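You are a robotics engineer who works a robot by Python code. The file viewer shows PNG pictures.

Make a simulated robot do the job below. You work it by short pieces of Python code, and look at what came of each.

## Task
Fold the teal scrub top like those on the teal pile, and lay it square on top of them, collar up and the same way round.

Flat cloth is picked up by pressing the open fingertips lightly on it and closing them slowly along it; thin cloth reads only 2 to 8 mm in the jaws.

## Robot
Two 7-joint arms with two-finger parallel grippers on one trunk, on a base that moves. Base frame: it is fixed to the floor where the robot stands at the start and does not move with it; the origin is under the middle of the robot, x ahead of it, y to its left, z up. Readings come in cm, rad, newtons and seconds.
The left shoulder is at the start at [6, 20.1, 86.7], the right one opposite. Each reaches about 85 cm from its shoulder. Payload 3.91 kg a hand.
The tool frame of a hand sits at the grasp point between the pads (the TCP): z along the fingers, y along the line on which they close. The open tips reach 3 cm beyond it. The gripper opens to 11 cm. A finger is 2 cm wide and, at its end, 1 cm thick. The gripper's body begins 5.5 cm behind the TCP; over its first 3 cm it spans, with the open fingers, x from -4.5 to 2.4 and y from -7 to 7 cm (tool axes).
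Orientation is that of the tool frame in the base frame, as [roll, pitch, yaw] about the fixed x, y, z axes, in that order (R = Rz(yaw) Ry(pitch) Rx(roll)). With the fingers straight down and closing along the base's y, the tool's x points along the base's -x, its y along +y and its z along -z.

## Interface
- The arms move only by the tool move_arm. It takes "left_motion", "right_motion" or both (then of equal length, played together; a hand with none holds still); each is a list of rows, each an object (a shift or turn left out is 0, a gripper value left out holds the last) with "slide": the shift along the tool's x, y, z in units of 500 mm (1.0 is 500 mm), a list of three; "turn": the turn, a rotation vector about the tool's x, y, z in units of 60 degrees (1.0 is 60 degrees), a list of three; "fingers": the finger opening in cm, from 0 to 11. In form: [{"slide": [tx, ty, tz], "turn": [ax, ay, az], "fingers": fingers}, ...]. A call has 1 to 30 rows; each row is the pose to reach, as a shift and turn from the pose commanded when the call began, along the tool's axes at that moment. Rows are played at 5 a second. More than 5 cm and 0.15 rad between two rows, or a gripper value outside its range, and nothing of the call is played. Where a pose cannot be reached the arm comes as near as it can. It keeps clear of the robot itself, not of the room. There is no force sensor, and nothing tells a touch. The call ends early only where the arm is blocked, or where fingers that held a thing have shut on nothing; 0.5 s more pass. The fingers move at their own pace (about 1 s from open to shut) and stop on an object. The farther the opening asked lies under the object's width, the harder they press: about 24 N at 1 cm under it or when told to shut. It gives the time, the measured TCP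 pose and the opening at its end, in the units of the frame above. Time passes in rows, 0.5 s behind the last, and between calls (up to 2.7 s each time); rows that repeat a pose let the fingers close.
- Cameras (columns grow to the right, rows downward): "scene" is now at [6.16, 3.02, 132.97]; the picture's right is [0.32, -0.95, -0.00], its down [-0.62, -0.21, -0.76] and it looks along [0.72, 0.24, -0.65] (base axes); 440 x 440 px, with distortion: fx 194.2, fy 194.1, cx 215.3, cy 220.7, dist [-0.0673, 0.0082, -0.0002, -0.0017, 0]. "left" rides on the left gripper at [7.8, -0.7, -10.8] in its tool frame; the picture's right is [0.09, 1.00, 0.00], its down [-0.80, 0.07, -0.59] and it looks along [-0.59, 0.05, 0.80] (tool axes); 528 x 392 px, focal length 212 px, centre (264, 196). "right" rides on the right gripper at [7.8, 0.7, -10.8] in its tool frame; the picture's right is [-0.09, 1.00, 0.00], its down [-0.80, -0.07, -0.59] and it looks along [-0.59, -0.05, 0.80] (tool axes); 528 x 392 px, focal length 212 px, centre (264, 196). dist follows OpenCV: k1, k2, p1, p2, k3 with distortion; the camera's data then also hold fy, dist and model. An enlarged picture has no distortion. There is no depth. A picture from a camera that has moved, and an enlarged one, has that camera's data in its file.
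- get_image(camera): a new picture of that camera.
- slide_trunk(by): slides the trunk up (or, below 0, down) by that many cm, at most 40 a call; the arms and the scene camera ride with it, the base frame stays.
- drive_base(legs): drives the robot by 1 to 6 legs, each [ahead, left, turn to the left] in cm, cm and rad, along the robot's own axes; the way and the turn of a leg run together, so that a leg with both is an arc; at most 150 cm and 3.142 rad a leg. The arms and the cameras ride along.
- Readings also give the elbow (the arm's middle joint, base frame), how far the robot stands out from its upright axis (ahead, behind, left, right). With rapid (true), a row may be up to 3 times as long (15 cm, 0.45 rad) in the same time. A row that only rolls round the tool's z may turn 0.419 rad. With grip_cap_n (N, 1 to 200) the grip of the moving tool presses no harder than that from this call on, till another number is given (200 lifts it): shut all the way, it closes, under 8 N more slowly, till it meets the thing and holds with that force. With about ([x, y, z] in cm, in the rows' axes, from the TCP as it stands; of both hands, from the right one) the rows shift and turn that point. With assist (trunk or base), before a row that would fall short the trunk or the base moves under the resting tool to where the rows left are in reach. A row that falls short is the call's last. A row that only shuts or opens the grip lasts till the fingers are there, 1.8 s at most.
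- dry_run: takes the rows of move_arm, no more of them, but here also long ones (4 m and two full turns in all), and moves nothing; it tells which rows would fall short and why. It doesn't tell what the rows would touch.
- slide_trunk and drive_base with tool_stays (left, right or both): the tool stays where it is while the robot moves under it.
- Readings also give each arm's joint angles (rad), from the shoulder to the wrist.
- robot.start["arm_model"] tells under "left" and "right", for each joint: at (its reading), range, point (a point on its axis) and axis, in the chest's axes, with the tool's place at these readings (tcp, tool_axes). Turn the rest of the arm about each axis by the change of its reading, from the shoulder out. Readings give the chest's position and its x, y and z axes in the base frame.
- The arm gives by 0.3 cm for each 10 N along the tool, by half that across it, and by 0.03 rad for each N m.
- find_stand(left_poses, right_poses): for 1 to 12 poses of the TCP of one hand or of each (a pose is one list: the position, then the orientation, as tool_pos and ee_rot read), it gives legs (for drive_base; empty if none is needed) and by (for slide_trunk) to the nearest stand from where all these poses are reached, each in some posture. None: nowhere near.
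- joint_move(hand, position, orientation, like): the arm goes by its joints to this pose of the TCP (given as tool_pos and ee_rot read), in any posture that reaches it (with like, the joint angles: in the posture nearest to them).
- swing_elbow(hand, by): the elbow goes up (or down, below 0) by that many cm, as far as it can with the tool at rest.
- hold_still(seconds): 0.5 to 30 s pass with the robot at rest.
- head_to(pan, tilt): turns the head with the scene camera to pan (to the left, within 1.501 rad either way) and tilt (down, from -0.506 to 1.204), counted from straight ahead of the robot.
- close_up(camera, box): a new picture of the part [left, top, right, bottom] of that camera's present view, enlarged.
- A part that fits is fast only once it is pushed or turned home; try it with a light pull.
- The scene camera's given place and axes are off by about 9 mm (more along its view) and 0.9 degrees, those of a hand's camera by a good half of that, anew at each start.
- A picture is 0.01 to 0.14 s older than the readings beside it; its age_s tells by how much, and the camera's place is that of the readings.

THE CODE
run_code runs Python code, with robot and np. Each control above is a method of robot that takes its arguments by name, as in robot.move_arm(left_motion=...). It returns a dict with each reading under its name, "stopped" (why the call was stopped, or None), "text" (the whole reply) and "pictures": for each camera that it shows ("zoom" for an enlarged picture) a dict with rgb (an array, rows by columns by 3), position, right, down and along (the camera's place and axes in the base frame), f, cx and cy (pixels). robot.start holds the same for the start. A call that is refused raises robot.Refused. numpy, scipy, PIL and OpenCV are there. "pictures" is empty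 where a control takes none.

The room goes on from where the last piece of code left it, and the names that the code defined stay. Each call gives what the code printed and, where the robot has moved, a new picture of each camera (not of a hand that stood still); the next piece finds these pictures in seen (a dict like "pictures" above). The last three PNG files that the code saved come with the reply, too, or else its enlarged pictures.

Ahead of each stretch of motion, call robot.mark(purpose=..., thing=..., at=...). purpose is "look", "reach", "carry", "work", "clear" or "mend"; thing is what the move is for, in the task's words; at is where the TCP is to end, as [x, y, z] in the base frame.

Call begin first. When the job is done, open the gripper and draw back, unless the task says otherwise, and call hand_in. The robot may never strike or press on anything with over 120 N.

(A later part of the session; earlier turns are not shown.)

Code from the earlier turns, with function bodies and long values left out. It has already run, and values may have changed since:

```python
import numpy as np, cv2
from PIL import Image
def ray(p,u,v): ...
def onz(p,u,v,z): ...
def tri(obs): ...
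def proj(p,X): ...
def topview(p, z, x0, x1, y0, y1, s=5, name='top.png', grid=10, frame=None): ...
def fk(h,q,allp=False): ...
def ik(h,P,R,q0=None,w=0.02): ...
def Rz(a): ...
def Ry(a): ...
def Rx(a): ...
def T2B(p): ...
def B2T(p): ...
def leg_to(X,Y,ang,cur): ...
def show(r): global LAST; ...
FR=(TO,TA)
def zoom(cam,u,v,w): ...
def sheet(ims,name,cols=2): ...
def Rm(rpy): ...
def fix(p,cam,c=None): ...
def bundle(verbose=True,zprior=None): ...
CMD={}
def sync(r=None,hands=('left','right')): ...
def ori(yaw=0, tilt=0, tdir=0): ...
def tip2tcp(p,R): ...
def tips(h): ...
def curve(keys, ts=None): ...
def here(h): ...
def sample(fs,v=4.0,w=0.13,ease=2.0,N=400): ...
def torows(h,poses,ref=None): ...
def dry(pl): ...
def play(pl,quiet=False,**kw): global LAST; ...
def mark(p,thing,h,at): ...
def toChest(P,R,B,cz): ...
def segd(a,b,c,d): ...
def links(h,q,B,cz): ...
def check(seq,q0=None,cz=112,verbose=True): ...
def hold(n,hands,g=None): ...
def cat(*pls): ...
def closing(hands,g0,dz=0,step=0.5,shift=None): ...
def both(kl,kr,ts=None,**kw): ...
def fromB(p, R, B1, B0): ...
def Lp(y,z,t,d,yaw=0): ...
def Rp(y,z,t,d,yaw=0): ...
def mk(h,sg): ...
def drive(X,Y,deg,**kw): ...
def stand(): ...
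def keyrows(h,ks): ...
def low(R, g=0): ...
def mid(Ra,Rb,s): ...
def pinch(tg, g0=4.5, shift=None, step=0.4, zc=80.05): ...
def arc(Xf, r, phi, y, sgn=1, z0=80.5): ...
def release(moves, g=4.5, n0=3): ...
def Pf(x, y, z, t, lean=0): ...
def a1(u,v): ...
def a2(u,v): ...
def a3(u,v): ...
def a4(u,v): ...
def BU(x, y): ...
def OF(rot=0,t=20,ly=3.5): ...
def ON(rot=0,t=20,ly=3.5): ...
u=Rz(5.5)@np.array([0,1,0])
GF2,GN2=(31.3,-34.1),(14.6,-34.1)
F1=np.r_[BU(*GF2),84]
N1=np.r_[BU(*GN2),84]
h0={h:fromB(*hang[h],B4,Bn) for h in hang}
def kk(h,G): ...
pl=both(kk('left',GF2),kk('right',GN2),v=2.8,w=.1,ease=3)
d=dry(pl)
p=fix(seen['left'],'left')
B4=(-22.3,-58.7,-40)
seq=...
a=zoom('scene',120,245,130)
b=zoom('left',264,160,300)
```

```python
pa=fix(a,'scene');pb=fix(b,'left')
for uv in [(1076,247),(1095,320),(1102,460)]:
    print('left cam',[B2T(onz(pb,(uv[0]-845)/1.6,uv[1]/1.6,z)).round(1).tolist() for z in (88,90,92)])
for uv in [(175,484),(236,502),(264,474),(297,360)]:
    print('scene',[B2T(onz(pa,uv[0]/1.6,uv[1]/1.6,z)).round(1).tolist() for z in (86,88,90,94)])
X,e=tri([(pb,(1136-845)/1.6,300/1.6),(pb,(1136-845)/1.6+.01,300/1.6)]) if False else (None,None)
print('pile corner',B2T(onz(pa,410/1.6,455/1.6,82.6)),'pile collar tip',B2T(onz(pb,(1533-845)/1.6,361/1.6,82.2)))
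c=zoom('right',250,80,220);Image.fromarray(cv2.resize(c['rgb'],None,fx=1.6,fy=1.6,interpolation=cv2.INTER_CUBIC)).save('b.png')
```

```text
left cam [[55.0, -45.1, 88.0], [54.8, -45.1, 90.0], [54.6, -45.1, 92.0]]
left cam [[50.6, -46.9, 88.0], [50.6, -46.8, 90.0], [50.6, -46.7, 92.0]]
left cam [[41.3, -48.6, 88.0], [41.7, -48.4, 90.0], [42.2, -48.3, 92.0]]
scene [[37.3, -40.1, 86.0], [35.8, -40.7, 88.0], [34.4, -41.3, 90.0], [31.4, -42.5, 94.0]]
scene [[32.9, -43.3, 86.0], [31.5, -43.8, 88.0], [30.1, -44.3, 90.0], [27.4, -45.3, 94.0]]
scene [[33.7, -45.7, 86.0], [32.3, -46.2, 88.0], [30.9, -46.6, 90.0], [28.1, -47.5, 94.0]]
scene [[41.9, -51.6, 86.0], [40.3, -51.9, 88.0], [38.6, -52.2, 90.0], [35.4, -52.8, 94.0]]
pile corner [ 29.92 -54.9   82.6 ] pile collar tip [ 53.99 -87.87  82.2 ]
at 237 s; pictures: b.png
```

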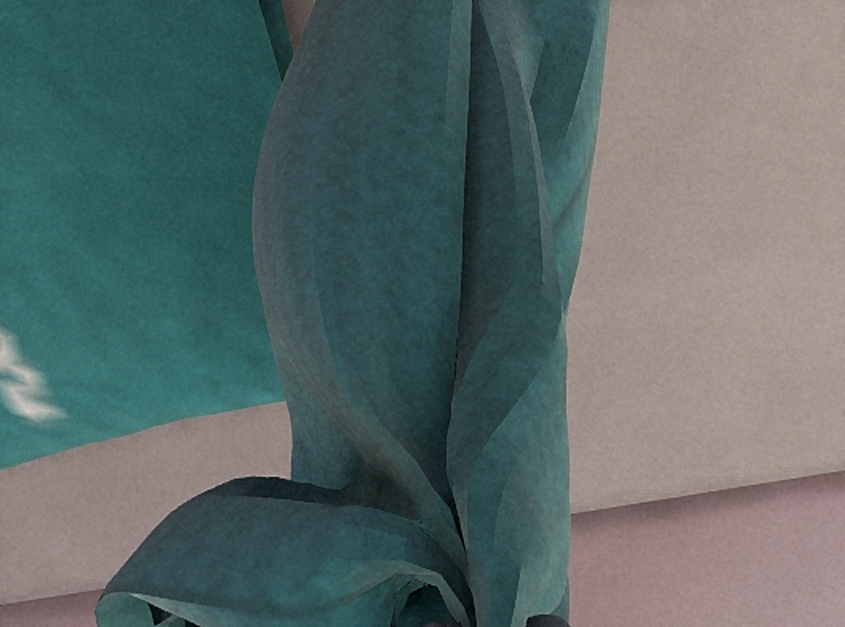

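```python
def LF(d,z,t,ly): return (F1+(29.5-d)*u+[0,0,z-84],OF(5.5,t,ly),0)
def LN(d,z,t,ly): return (N1+(29.5-d)*u+[0,0,z-84],ON(5.5,t,ly),0)
K=[(2.7,111,28,-15,32,10),(4.8,108.3,27,-13,31,9),(10,105,26,-10,30,8),(17,99.5,25,-5,27,6),(23.5,92.5,23,0,24,5),(27.8,87.3,22,3,22,3.5)]
pl=both([LF(d,z,a1_,a2_) for d,z,a1_,a2_,b1,b2 in K],[LN(d,z,b1,b2) for d,z,a1_,a2_,b1,b2 in K],ts=[0,.1,.19,.35,.58,.83,1],v=2.2,w=.1,ease=2.5)
d=dry(pl)
if 'every row' in d['text']:
    mark('carry','folded teal scrub top','left',tip2tcp(F1,OF(5.5)))
    r=play(pl)
    a=zoom('scene',155,225,130)
    L=robot.get_image(camera='left')['pictures']['left'];Rr=robot.get_image(camera='right')['pictures']['right']
    sheet([topview(fix(a,'scene'),84,22,66,-94,-42,s=14,name=None,frame=FR,grid=2),topview(fix(L,'left'),84,22,66,-94,-42,s=14,name=None,frame=FR,grid=2)],'b.png')
    Image.fromarray(cv2.resize(a['rgb'],None,fx=2,fy=2,interpolation=cv2.INTER_CUBIC)).save('a.png')
```

```text
21 rows; every row is in reach
stopped: None clock 242.1
left T [ 52.75 -78.19  90.07] rot [-3.087, -0.386, 0.454] open 0.65 q [0.113, 1.204, -0.061, 0.855, -0.75, 0.862, -2.089] elbowT [ 24.43 -61.86 124.6 ]
right T [ 36.14 -79.77  90.07] rot [3.072, 0.382, -2.695] open 0.77 q [-0.408, 1.482, 0.426, 0.876, -0.833, 0.763, 0.197] elbowT [  0.82 -89.32 121.9 ]
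baseT [-21.62 -59.13] head deg -39.89 chest z 114.44 out [74.0, 29.0, 37.0, 29.0]
left err [-0.01  0.02 -0.01] rad 0.004
right err [-0.    0.08 -0.01] rad 0.004
at 242 s; pictures: scene, right, left, b.png, a.png
```

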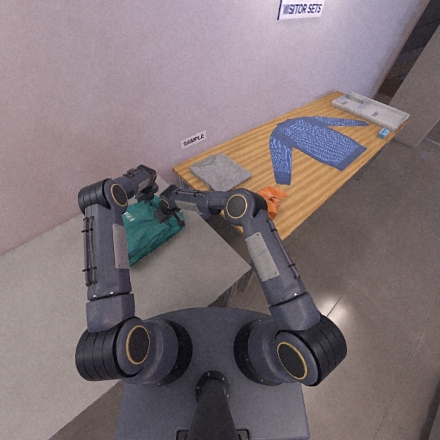

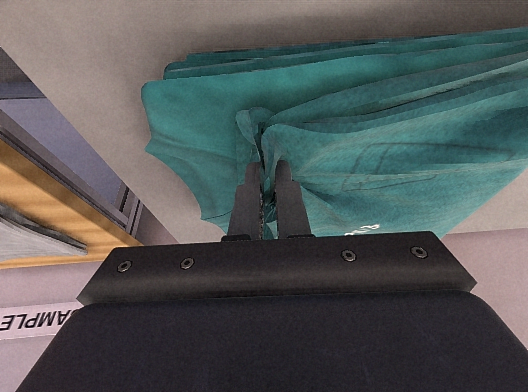

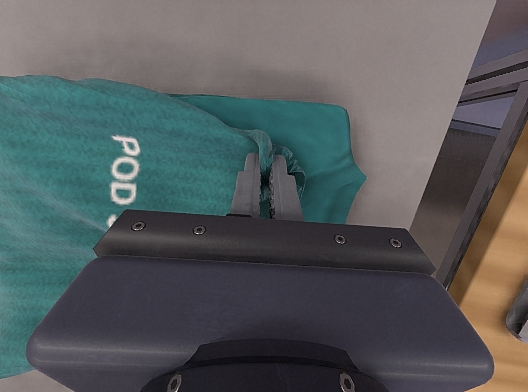

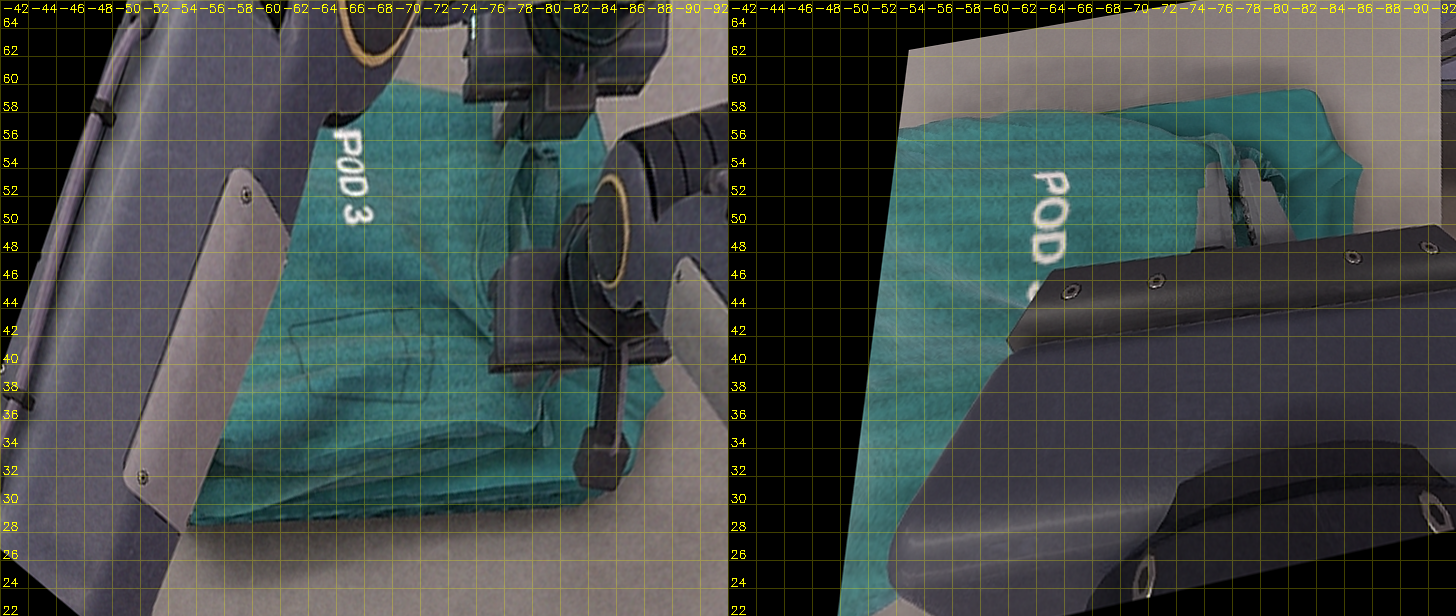

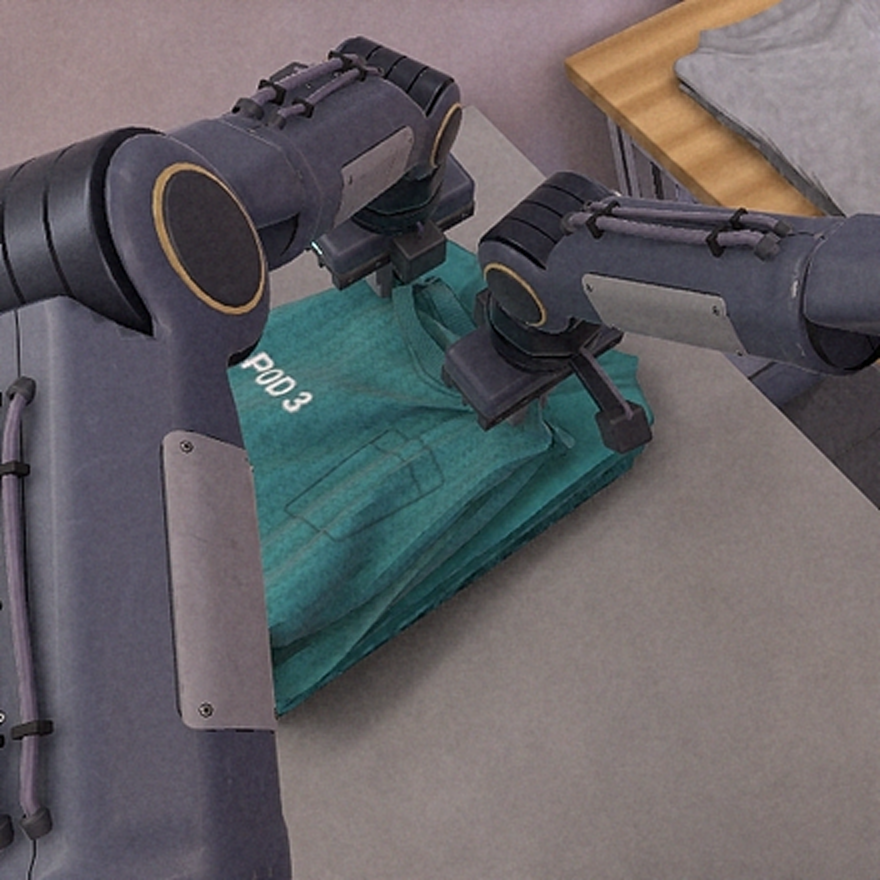

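```python
a=zoom('right',255,160,180);b=zoom('left',285,175,150);c=zoom('right',440,110,176);d_=zoom('scene',165,215,45)
sheet([cv2.resize(z['rgb'],None,fx=1.5,fy=1.5,interpolation=cv2.INTER_CUBIC) for z in (a,b,c,d_)],'a.png')
```

```text
at 246 s; pictures: a.png
```

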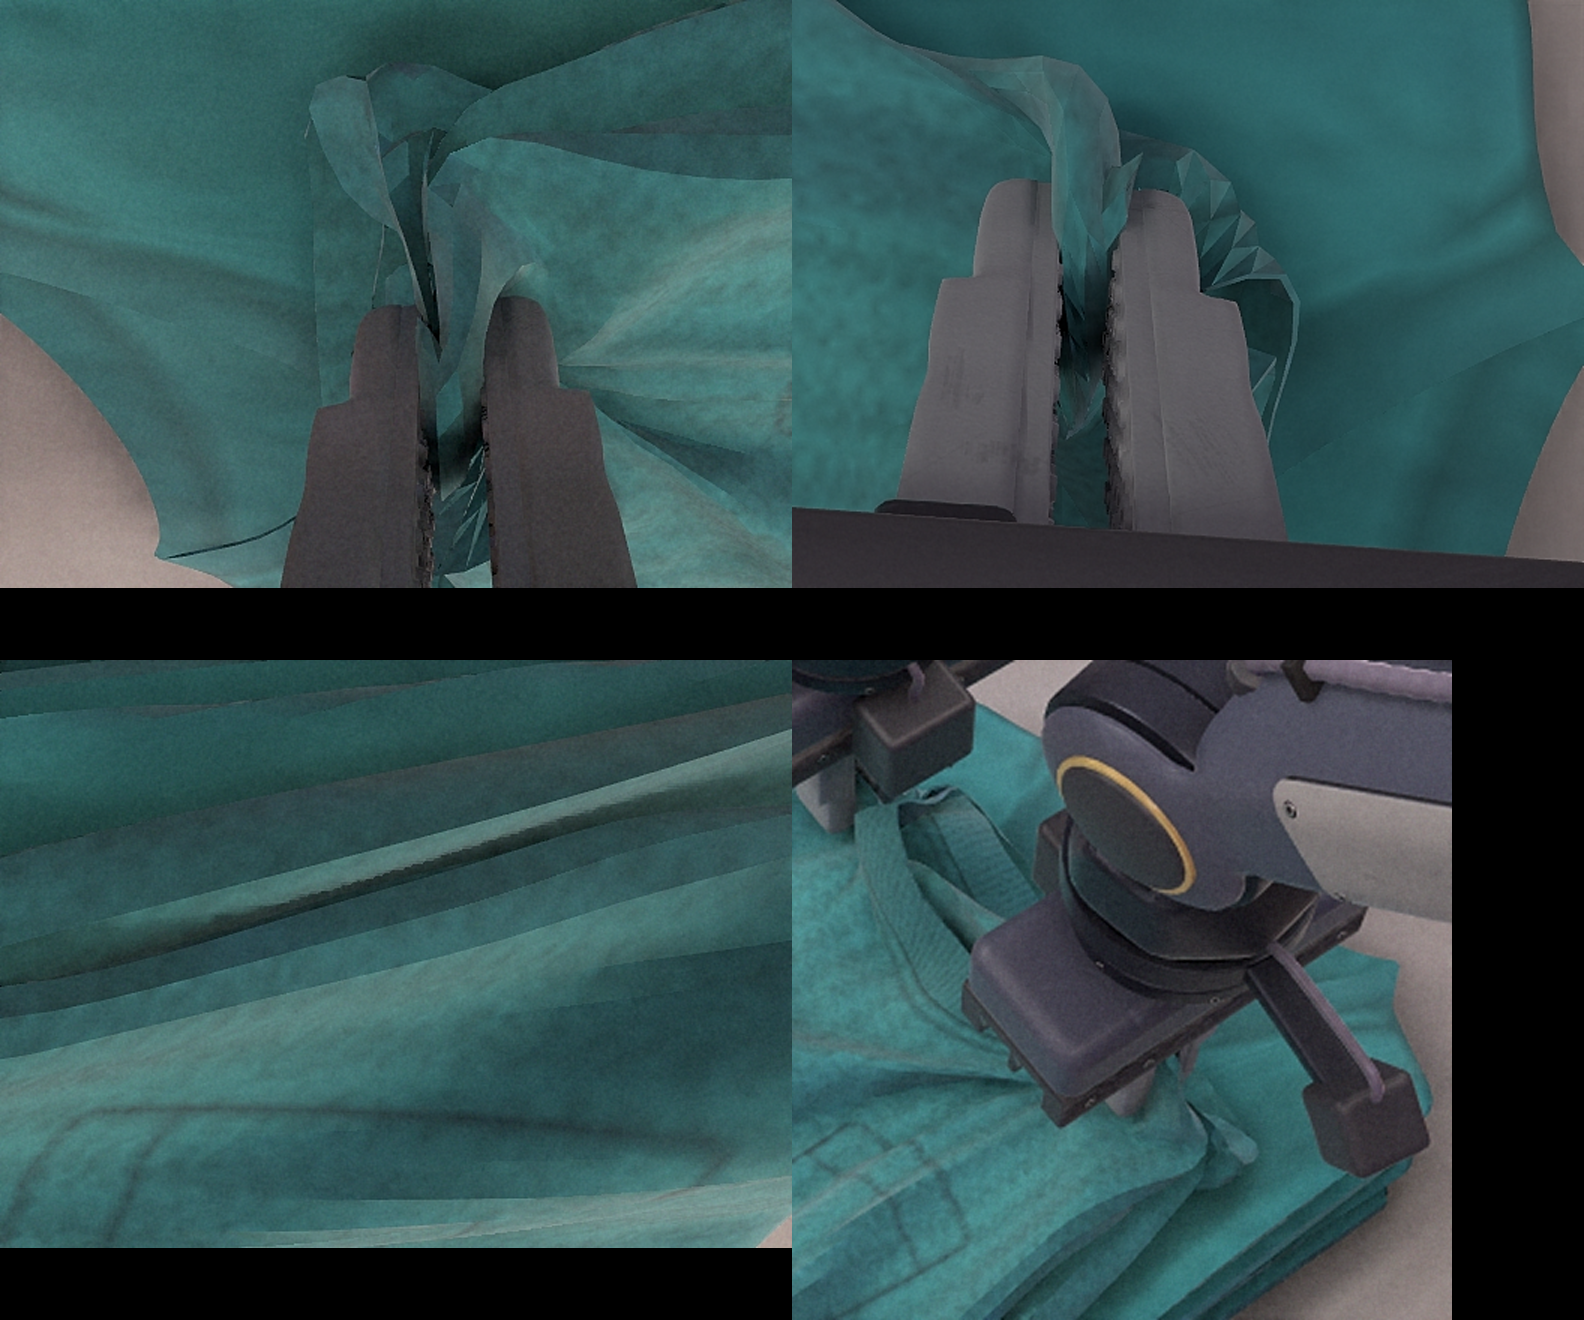

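```python
pl=both([LF(29.6,85.2,21,3.5),LF(29.9,84.2,20,3.5)],[LN(29.6,85.2,21,3.5),LN(29.9,84.2,20,3.5)],v=1.3)
d=dry(pl)
if 'every row' in d['text']:
    r=play(pl)
    a=zoom('scene',155,225,130);Image.fromarray(cv2.resize(a['rgb'],None,fx=2,fy=2,interpolation=cv2.INTER_CUBIC)).save('a.png')
```

```text
5 rows; every row is in reach
stopped: None clock 247.9
left T [ 53.06 -80.14  87.72] rot [-3.07, -0.358, 0.45] open 0.72 q [0.119, 1.349, -0.033, 0.641, -0.723, 0.96, -2.149] elbowT [ 24.68 -63.68 120.2 ]
right T [ 36.47 -81.56  87.95] rot [3.065, 0.361, -2.695] open 0.82 q [-0.379, 1.553, 0.443, 0.77, -0.81, 0.799, 0.105] elbowT [  1.21 -89.69 119.3 ]
baseT [-21.62 -59.12] head deg -39.89 chest z 114.49 out [76.0, 29.0, 36.0, 29.0]
left err [-0.    0.18  0.71] rad 0.012
right err [0.03 0.37 0.94] rad 0.017
at 248 s; pictures: scene, right, left, a.png
```

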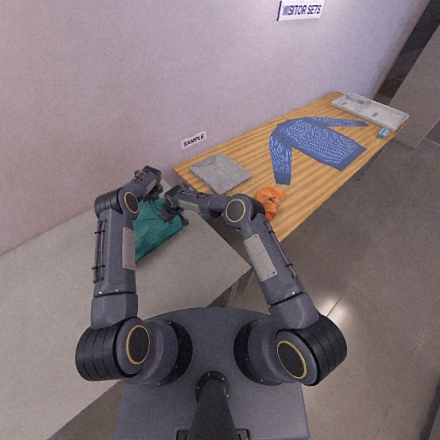

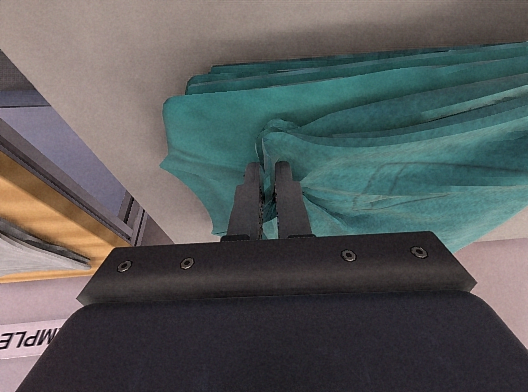

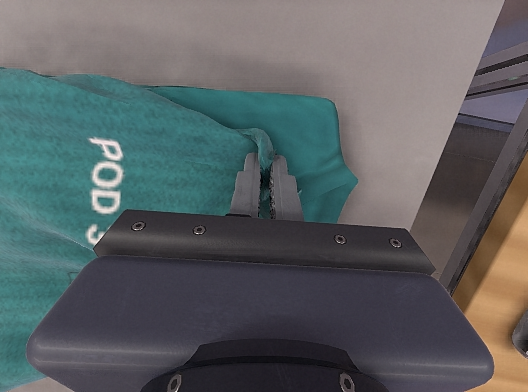

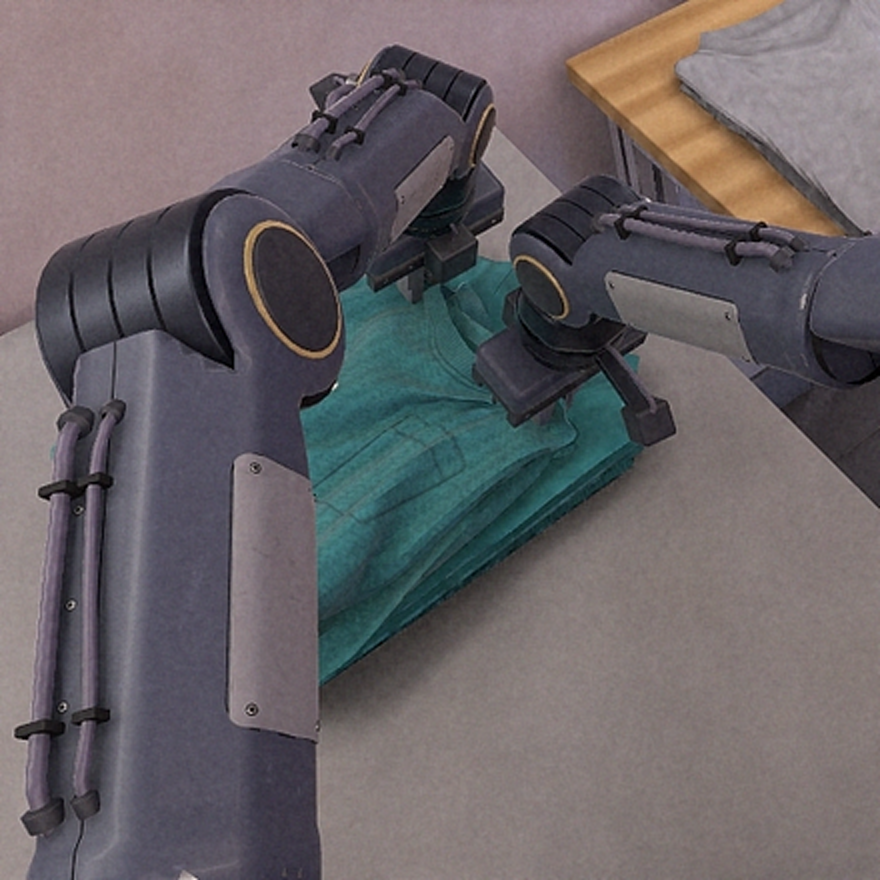

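```python
def opening(hands,dz,g1=6.5,sh=None,step=0.6):
    gs=list(np.arange(1.5,g1+.01,step))+[g1];pl={}
    for h in hands:
        P,R,_=CMD[h];P=P+[0,0,dz[h]]
        pl[h]=[(P,R,0)]+[(P+np.array(sh)*(g-0.8)/(g1-0.8),R,g) for g in gs]
    return pl
pl=opening(('left','right'),{'left':0.72,'right':0.92},g1=6.9,sh=-2.6*u)
d=dry(pl)
if 'every row' in d['text']:
    mark('clear','folded teal scrub top','left',pl['left'][-1][0])
    r=play(pl)
    a=zoom('right',264,160,260);b=zoom('left',264,160,260)
    sheet([cv2.resize(z['rgb'],None,fx=1.5,fy=1.5,interpolation=cv2.INTER_CUBIC) for z in (a,b)],'a.png')
```

```text
12 rows; every row is in reach
stopped: None clock 253.2
left T [ 53.36 -82.92  87.84] rot [-3.079, -0.351, 0.454] open 6.91 q [0.094, 1.428, -0.014, 0.475, -0.702, 1.044, -2.185] elbowT [ 24.06 -65.26 117.9 ]
right T [ 36.74 -84.45  87.97] rot [3.07, 0.347, -2.698] open 6.86 q [-0.346, 1.555, 0.45, 0.726, -0.794, 0.84, 0.042] elbowT [  0.94 -90.65 118.9 ]
baseT [-21.62 -59.13] head deg -39.89 chest z 114.44 out [78.0, 29.0, 35.0, 29.0]
left err [ 0.05 -0.    0.11] rad 0.005
right err [0.06 0.06 0.04] rad 0.007
at 253 s; pictures: scene, right, left, a.png
```

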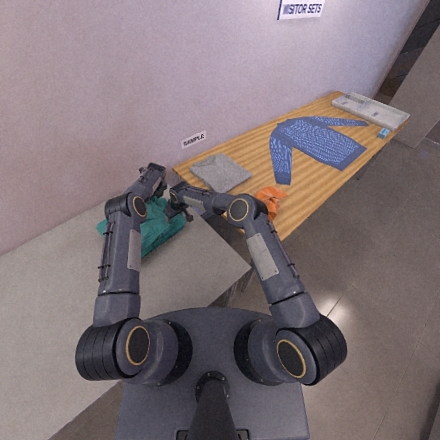

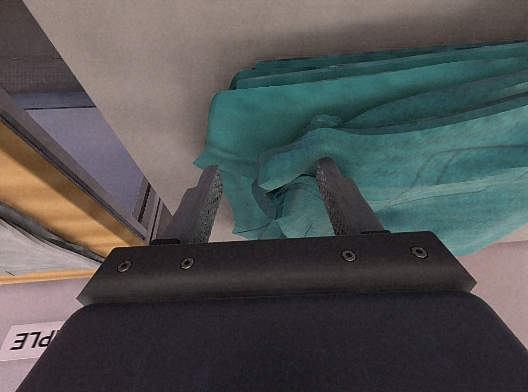

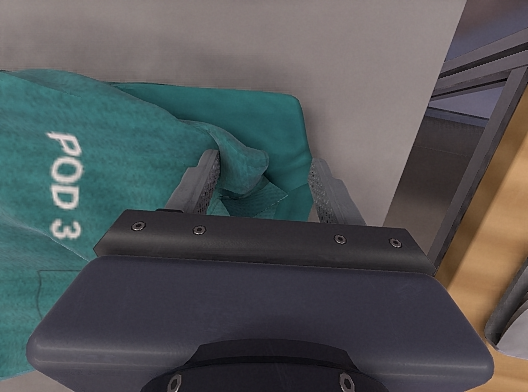

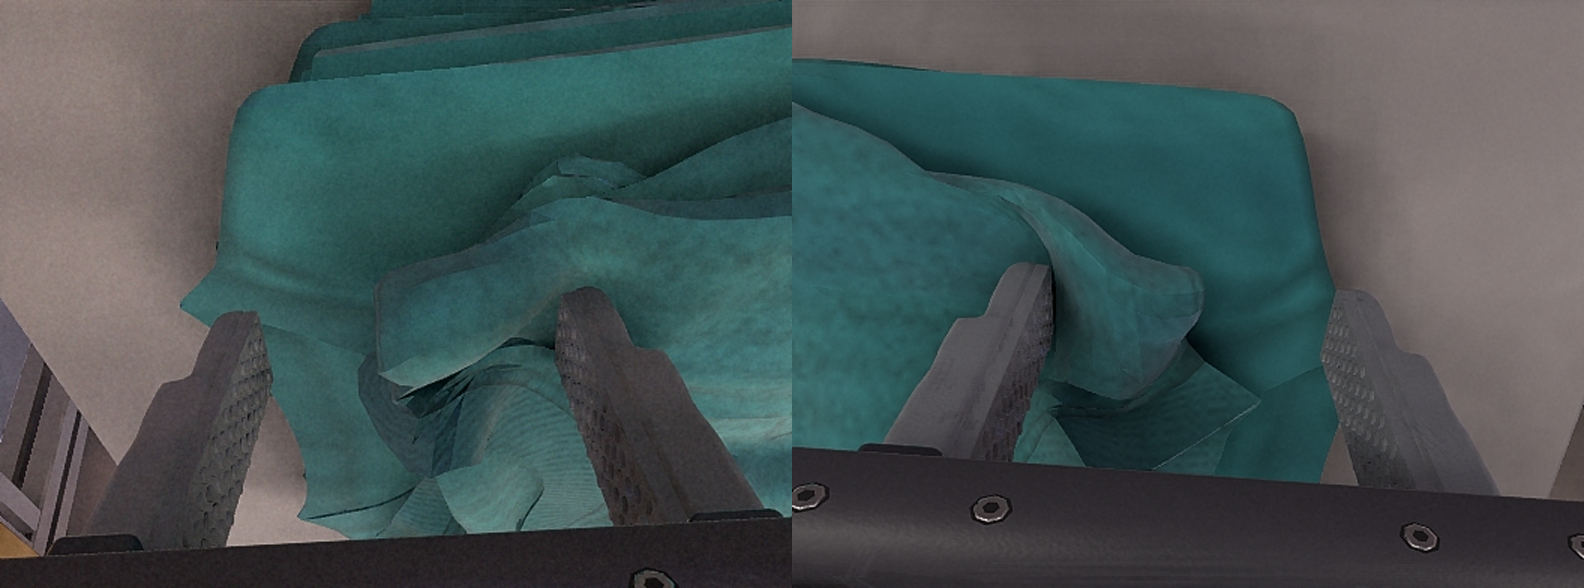

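```python
pL,pR=tips('left'),tips('right')
kl=[(pL+[0,0,6],OF(5.5,20,3.5),6.9),((46,-66,101),OF(20,20,0),6.9),((38,-42,103),OF(50,15,0),6.9)]
kr=[(pR+[0,0,6],ON(5.5,20,3.5),6.9),((31,-86,98),ON(5.5,12,0),6.9),((25,-88,100),ON(5.5,5,0),6.9)]
pl=both(kl,kr,ts=[0,.18,.55,1],v=3.5)
d=dry(pl)
if 'every row' in d['text']:
    mark('clear','folded teal scrub top','left',pl['left'][-1][0])
    r=play(pl)
    a=zoom('scene',148,228,110);Image.fromarray(cv2.resize(a['rgb'],None,fx=2.2,fy=2.2,interpolation=cv2.INTER_CUBIC)).save('a.png');Z17=a
    topview(fix(a,'scene'),84.5,22,66,-94,-42,s=18,name='b.png',frame=FR,grid=2)
```

```text
18 rows; every row is in reach
stopped: None clock 259.3
left T [ 37.51 -42.59 105.9 ] rot [3.14, -0.264, 1.244] open 6.91 q [0.358, 0.213, -0.281, 1.822, -0.6, 0.82, -1.85] elbowT [  9.41 -41.32 144.6 ]
right T [ 24.76 -88.07 103.01] rot [-3.142, 0.086, -2.669] open 6.84 q [-0.307, 1.08, 0.456, 1.145, -0.737, 1.194, 0.112] elbowT [ -6.54 -94.37 132.5 ]
baseT [-21.62 -59.13] head deg -39.89 chest z 114.45 out [60.0, 29.0, 58.0, 29.0]
left err [0.01 0.   0.  ] rad 0.005
right err [ 0.02 -0.05  0.02] rad 0.002
at 259 s; pictures: scene, right, left, a.png, b.png
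```

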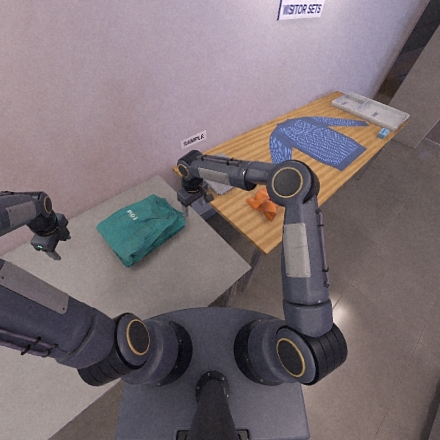

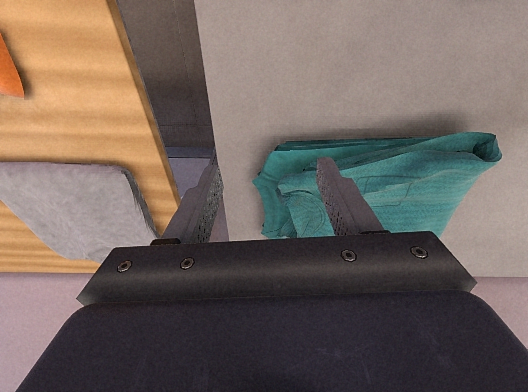

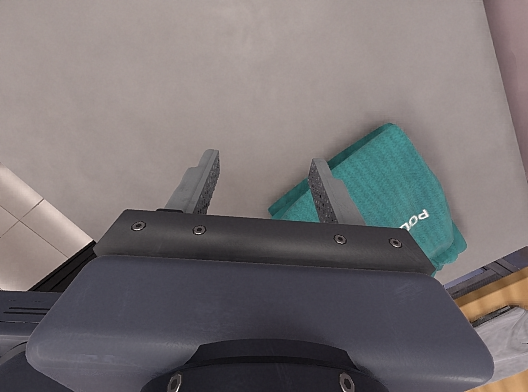

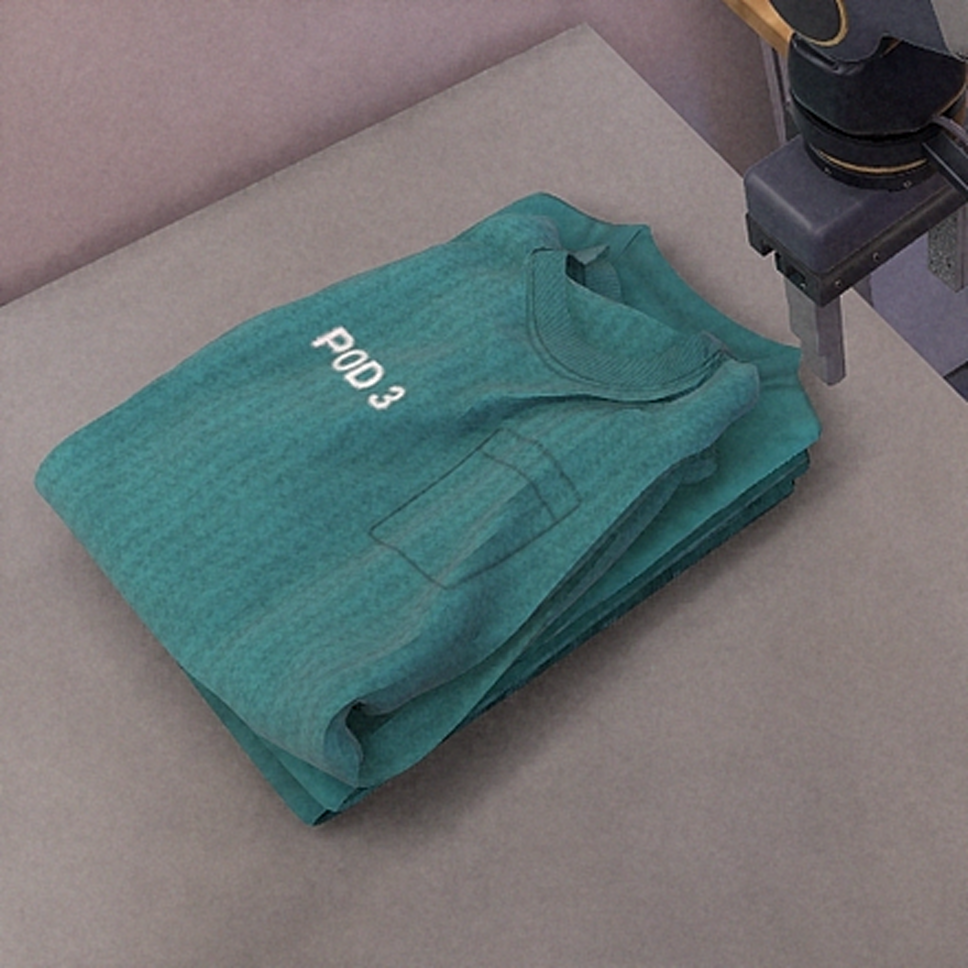

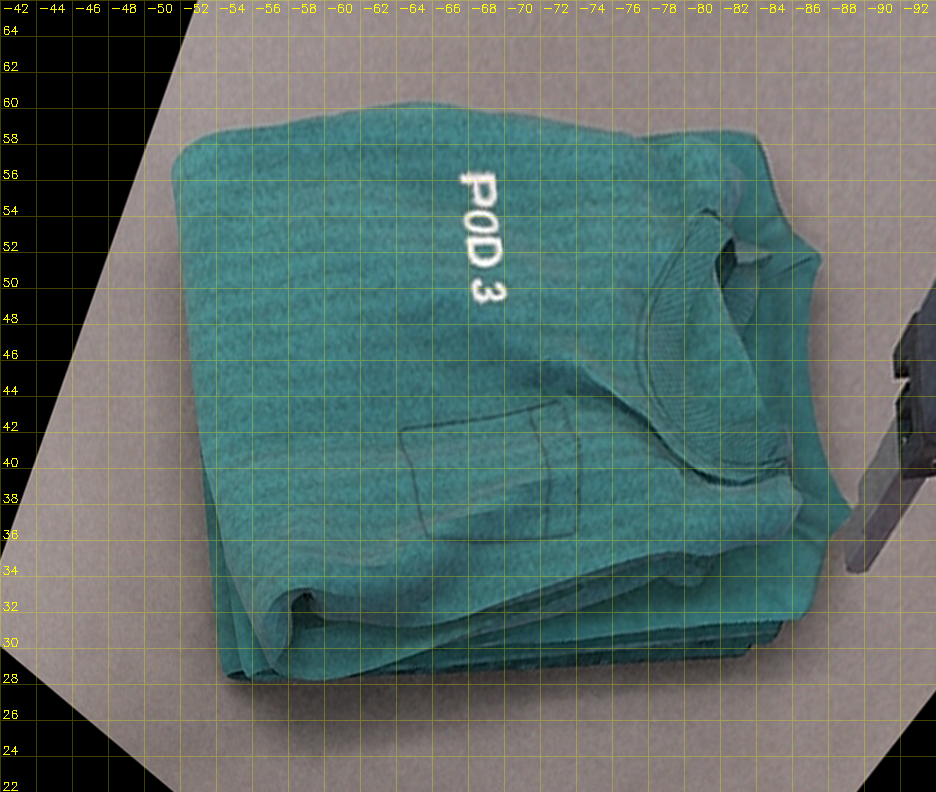

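```python
r=robot.get_image(camera='scene')
print(r['text'][:1500])
```

```text
taken
at 259 s; pictures: none, as the robot has not moved
```

```python
print(r.keys())
print({k:(type(v)) for k,v in r['pictures'].items()})
PS=fix(r['pictures']['scene'],'scene') if 'scene' in r['pictures'] else None
c=T2B((45,-70,84))
for cam in ('scene','left','right'):
    p=robot.get_image(camera=cam)['pictures'][cam]
    p=fix(p,cam)
    print(cam,B2T(p['position']),proj(p,c))
    globals()['P_'+cam]=p
```

```text
dict_keys(['stopped', 'text', 'taken', 'pictures'])
{'scene': <class 'dict'>}
scene [-18.32 -62.13 160.77] [[141.84 223.93]]
left [ 39.89 -38.67 118.99] [[375.63 237.75]]
right [ 16.15 -88.55 112.76] [[357.34 212.29]]
at 259 s; pictures: none, as the robot has not moved
```

```python
Zs=zoom('scene',142,224,100); Zl=zoom('left',376,238,300); Zr=zoom('right',357,212,340)
Image.fromarray(Zs['rgb']).save('zs.png');Image.fromarray(Zl['rgb']).save('zl.png');Image.fromarray(Zr['rgb']).save('zr.png')
print(Zs['rgb'].shape,Zl['rgb'].shape,Zr['rgb'].shape)
```

```text
(440, 440, 3) (392, 528, 3) (392, 528, 3)
at 259 s; pictures: zs.png, zl.png, zr.png
```

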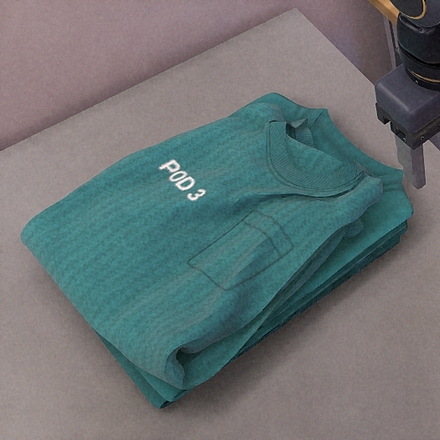

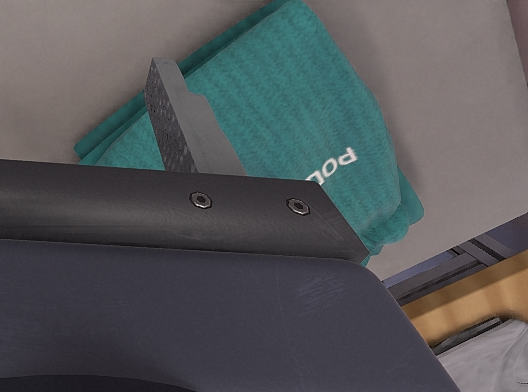

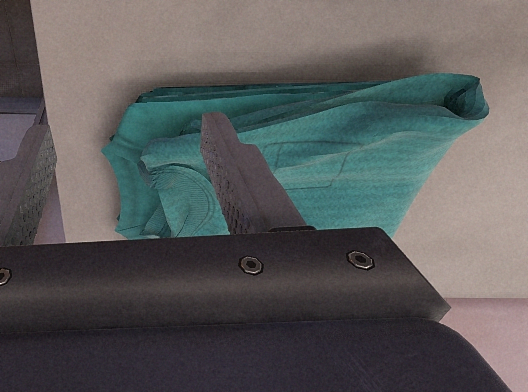

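```python
def big(p,k=2): return cv2.resize(p['rgb'],None,fx=k,fy=k,interpolation=cv2.INTER_CUBIC)
ZS=fix(zoom('scene',142,224,100),'scene');ZR=fix(zoom('right',380,190,280),'right');ZL=fix(zoom('left',376,190,260),'left')
Image.fromarray(big(ZS,2.5)).save('zs.png');Image.fromarray(big(ZR,2)).save('zr.png');Image.fromarray(big(ZL,2)).save('zl.png')
```

```text
at 259 s; pictures: zs.png, zr.png, zl.png
```

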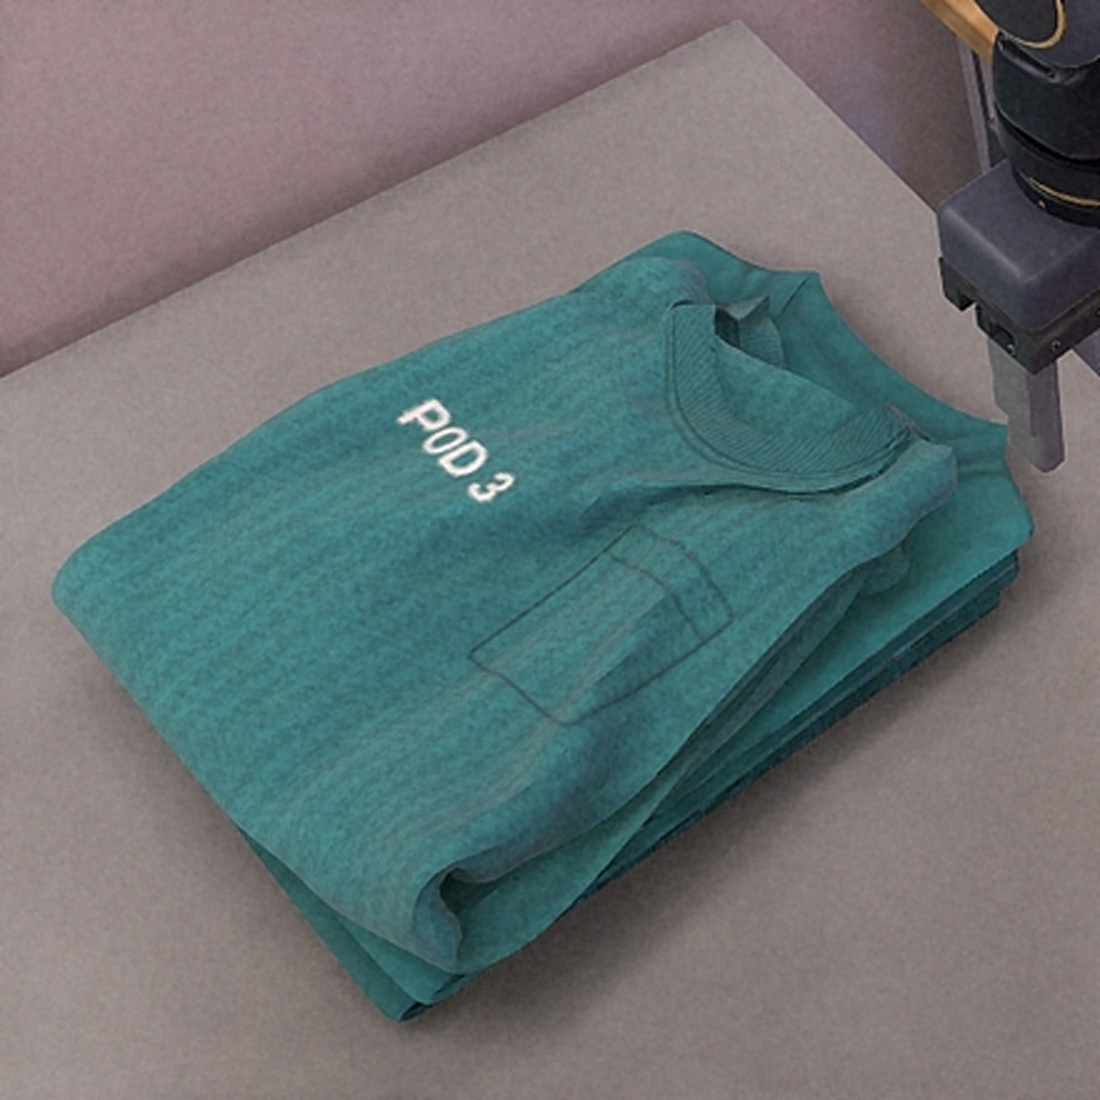

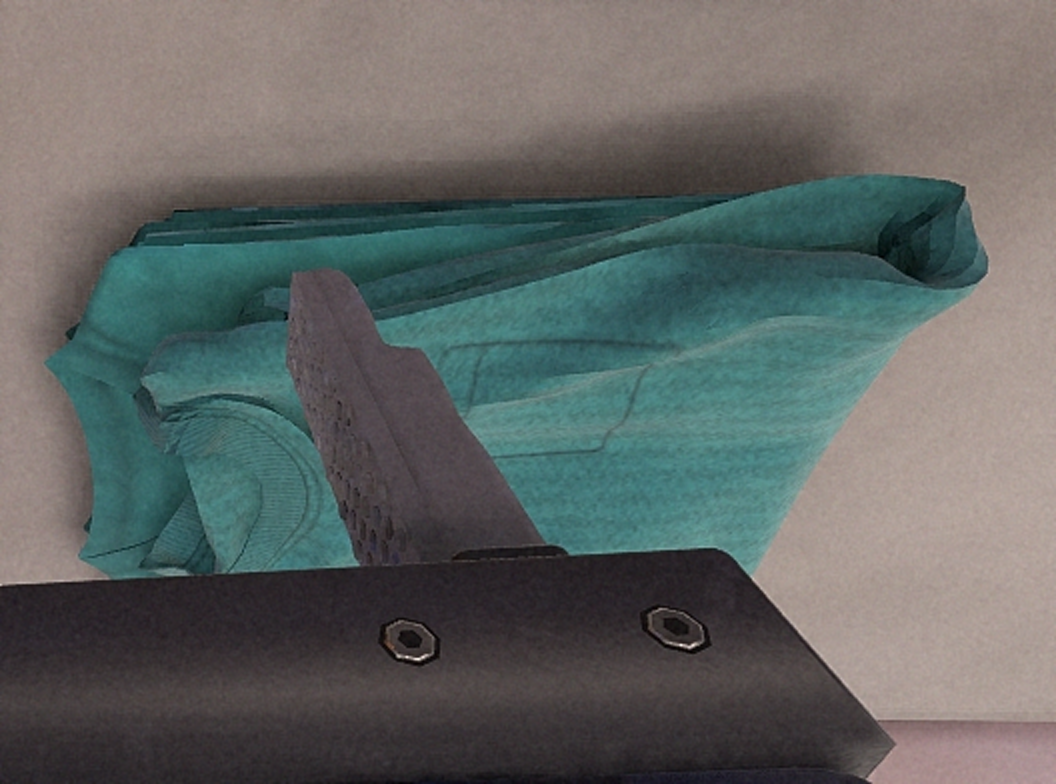

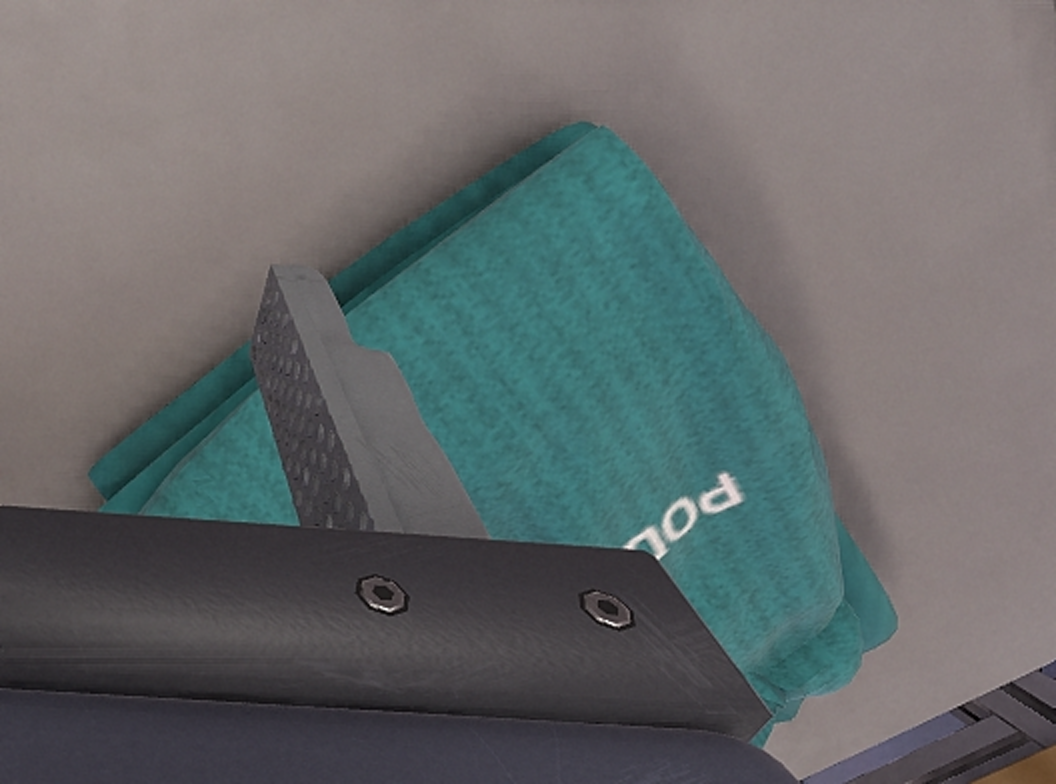

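```python
def S(u,v): return (ZS,(u+.5)/2.5-.5,(v+.5)/2.5-.5)
def Rr(u,v): return (ZR,(u+.5)/2-.5,(v+.5)/2-.5)
def Ll(u,v): return (ZL,(u+.5)/2-.5,(v+.5)/2-.5)
pts={'P':[S(420,410),Ll(724,485)],'pocket bot near':[S(565,725),Rr(678,348)],'pocket bot far':[S(470,655),Rr(602,449)],'pocket top near':[S(733,620),Rr(450,345)],
'loop top':[S(445,868),Rr(930,288)],'loop low':[S(460,972),Rr(965,187)],'near shoulder':[S(955,450),Rr(143,378)],'collar far pt':[S(768,298),Rr(142,565)],
'pile near neck':[S(1007,425),Rr(47,360)],'pile far neck':[S(817,272),Rr(80,555)],'far fold corner':[S(53,590),Ll(603,127)],'pile far sh':[S(690,231),Ll(897,638)],'collar front':[S(715,455),Rr(305,505)],'pile near sh':[S(1032,530),Rr(118,250)]}
for k,o in pts.items():
    X,e=tri(o);print(k,B2T(X).round(1),np.round(e,2))
a=topview(ZS,85.5,22,66,-94,-46,s=14,name=None,frame=FR,grid=5)
b=topview(ZR,85.5,22,66,-94,-46,s=14,name=None,frame=FR,grid=5)
c=topview(ZL,85.5,22,66,-94,-46,s=14,name=None,frame=FR,grid=5)
sheet([a,b,c],'t.png',2)
```

```text
P [ 53.9 -68.3  86.4] [0.28 0.28]
pocket bot near [ 33.9 -65.6  87.8] [0.01 0.01]
pocket bot far [ 41.3 -64.2  85.6] [0.05 0.05]
pocket top near [ 35.  -73.6  86.4] [0.02 0.02]
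loop top [ 30.5 -59.   88.8] [0.04 0.04]
loop low [ 27.9 -57.4  86.1] [0.08 0.08]
near shoulder [ 36.6 -86.   86.6] [0.1 0.1]
collar far pt [ 52.2 -85.   84.1] [0.02 0.02]
pile near neck [ 39.4 -90.2  82. ] [0.09 0.09]
pile far neck [ 54.2 -88.5  81.8] [0.04 0.04]
far fold corner [ 55.5 -51.8  85.7] [0.2 0.2]
pile far sh [ 59.3 -84.5  83.3] [0.11 0.11]
collar front [ 43.8 -77.7  86.5] [0.45 0.45]
pile near sh [ 32.6 -87.1  83.4] [0.06 0.06]
at 259 s; pictures: t.png
```

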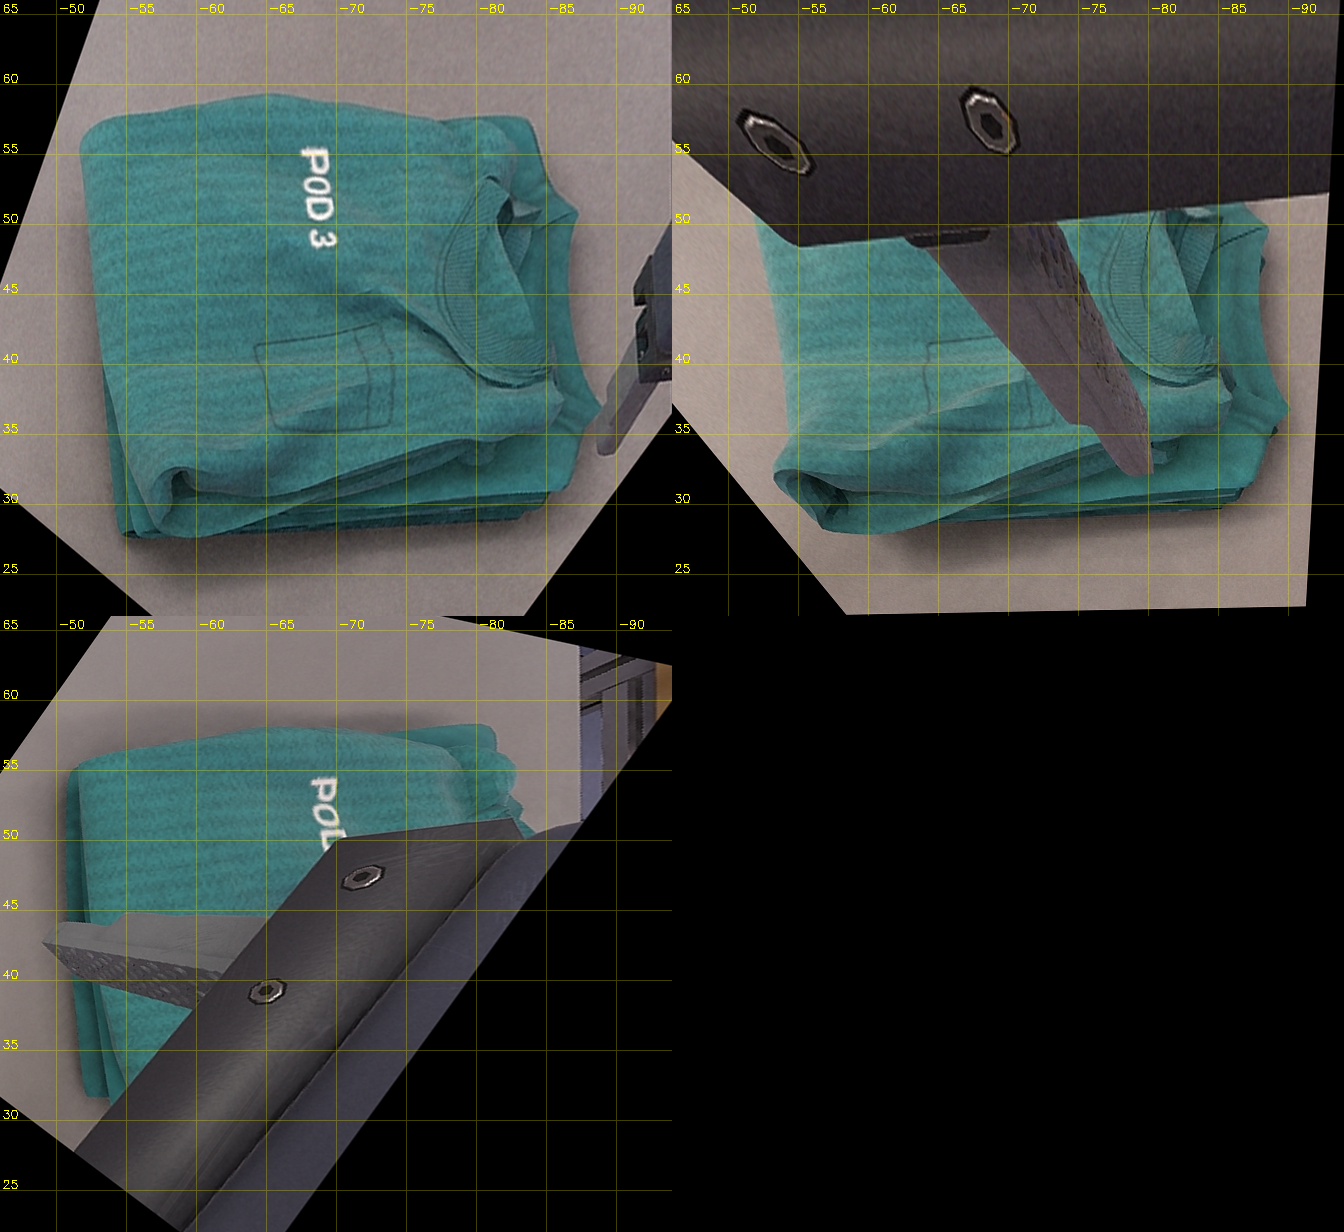

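```python
print(here('left'),here('right'))
Rp=OF(22,20,0)
ks=[((34.0,-60.3,92.5),Rp,5.5),((32.8,-61.5,88.6),Rp,5.5),((31.8,-61.9,85.9),Rp,5.5),((31.0,-62.2,85.5),Rp,5.5)]
pa=sample({'left':curve([here('left')]+ks[:2],[0,.75,1])},v=3.5,w=.13,ease=2)
f=curve([here('left')]+ks,[0,.55,.75,.92,1])
# one flowing path, slower at the end
ss=np.r_[np.array([.03,.1,.19,.28,.37,.46,.54,.61,.68,.74,.79,.84,.88,.92,.96,1.0])]
pl={'left':[f(s) for s in ss]}
P=np.array([CMD['left'][0]]+[p[0] for p in pl['left']]);print(np.linalg.norm(np.diff(P,axis=0),axis=1).round(1))
print(np.array([p[0]+3*p[1][:,2] for p in pl['left']]).round(1))
d=dry(pl)
```

```text
(array([ 38., -42., 103.]), array([[ 0.62,  0.77,  0.17],
       [ 0.74, -0.64,  0.2 ],
       [ 0.26,  0.  , -0.97]]), 6.9) (array([ 25., -88., 100.]), array([[-0.99, -0.1 ,  0.09],
       [-0.1 ,  1.  ,  0.01],
       [-0.09, -0.  , -1.  ]]), 6.9)
[1.7 3.7 4.4 3.8 3.3 2.7 2.  1.6 1.5 1.2 1.  1.  0.7 0.5 0.5 0.5]
[[ 37.8 -43.6 102.4]
 [ 37.2 -47.  101.1]
 [ 36.5 -51.   99.4]
 [ 35.8 -54.4  97.7]
 [ 35.2 -57.1  96. ]
 [ 34.6 -59.1  94.2]
 [ 34.1 -60.2  92.7]
 [ 33.6 -60.8  91.3]
 [ 33.2 -61.2  89.9]
 [ 32.9 -61.5  88.8]
 [ 32.6 -61.6  87.9]
 [ 32.3 -61.7  86.9]
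 [ 32.1 -61.8  86.3]
 [ 31.8 -61.9  85.9]
 [ 31.4 -62.   85.6]
 [ 31.  -62.2  85.5]]
16 rows; every row is in reach
at 259 s; pictures: scene
```

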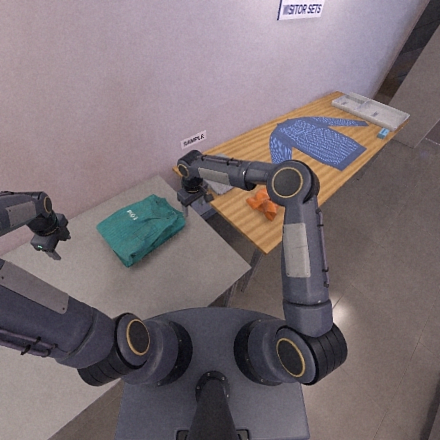

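```python
mark('work','teal scrub top (smooth the raised fold corner)','left',pl['left'][-1][0])
r=play(pl)
ZS1=fix(zoom('scene',142,224,100),'scene')
Image.fromarray(big(ZS1,2.2)).save('zs.png')
```

```text
stopped: None clock 262.8
left T [ 30.05 -62.59  88.37] rot [-3.14, -0.351, 0.761] open 5.4 q [-0.187, 0.815, -0.459, 2.059, -1.375, 0.309, -0.862] elbowT [ 16.47 -60.23 137.8 ]
right T [ 24.73 -88.09 103.02] rot [-3.142, 0.086, -2.667] open 6.84 q [-0.307, 1.079, 0.456, 1.147, -0.737, 1.192, 0.113] elbowT [ -6.54 -94.37 132.5 ]
baseT [-21.62 -59.13] head deg -39.89 chest z 114.44 out [60.0, 29.0, 36.0, 29.0]
left err [ 0.   -0.    0.05] rad 0.003
at 263 s; pictures: scene, left, zs.png
```

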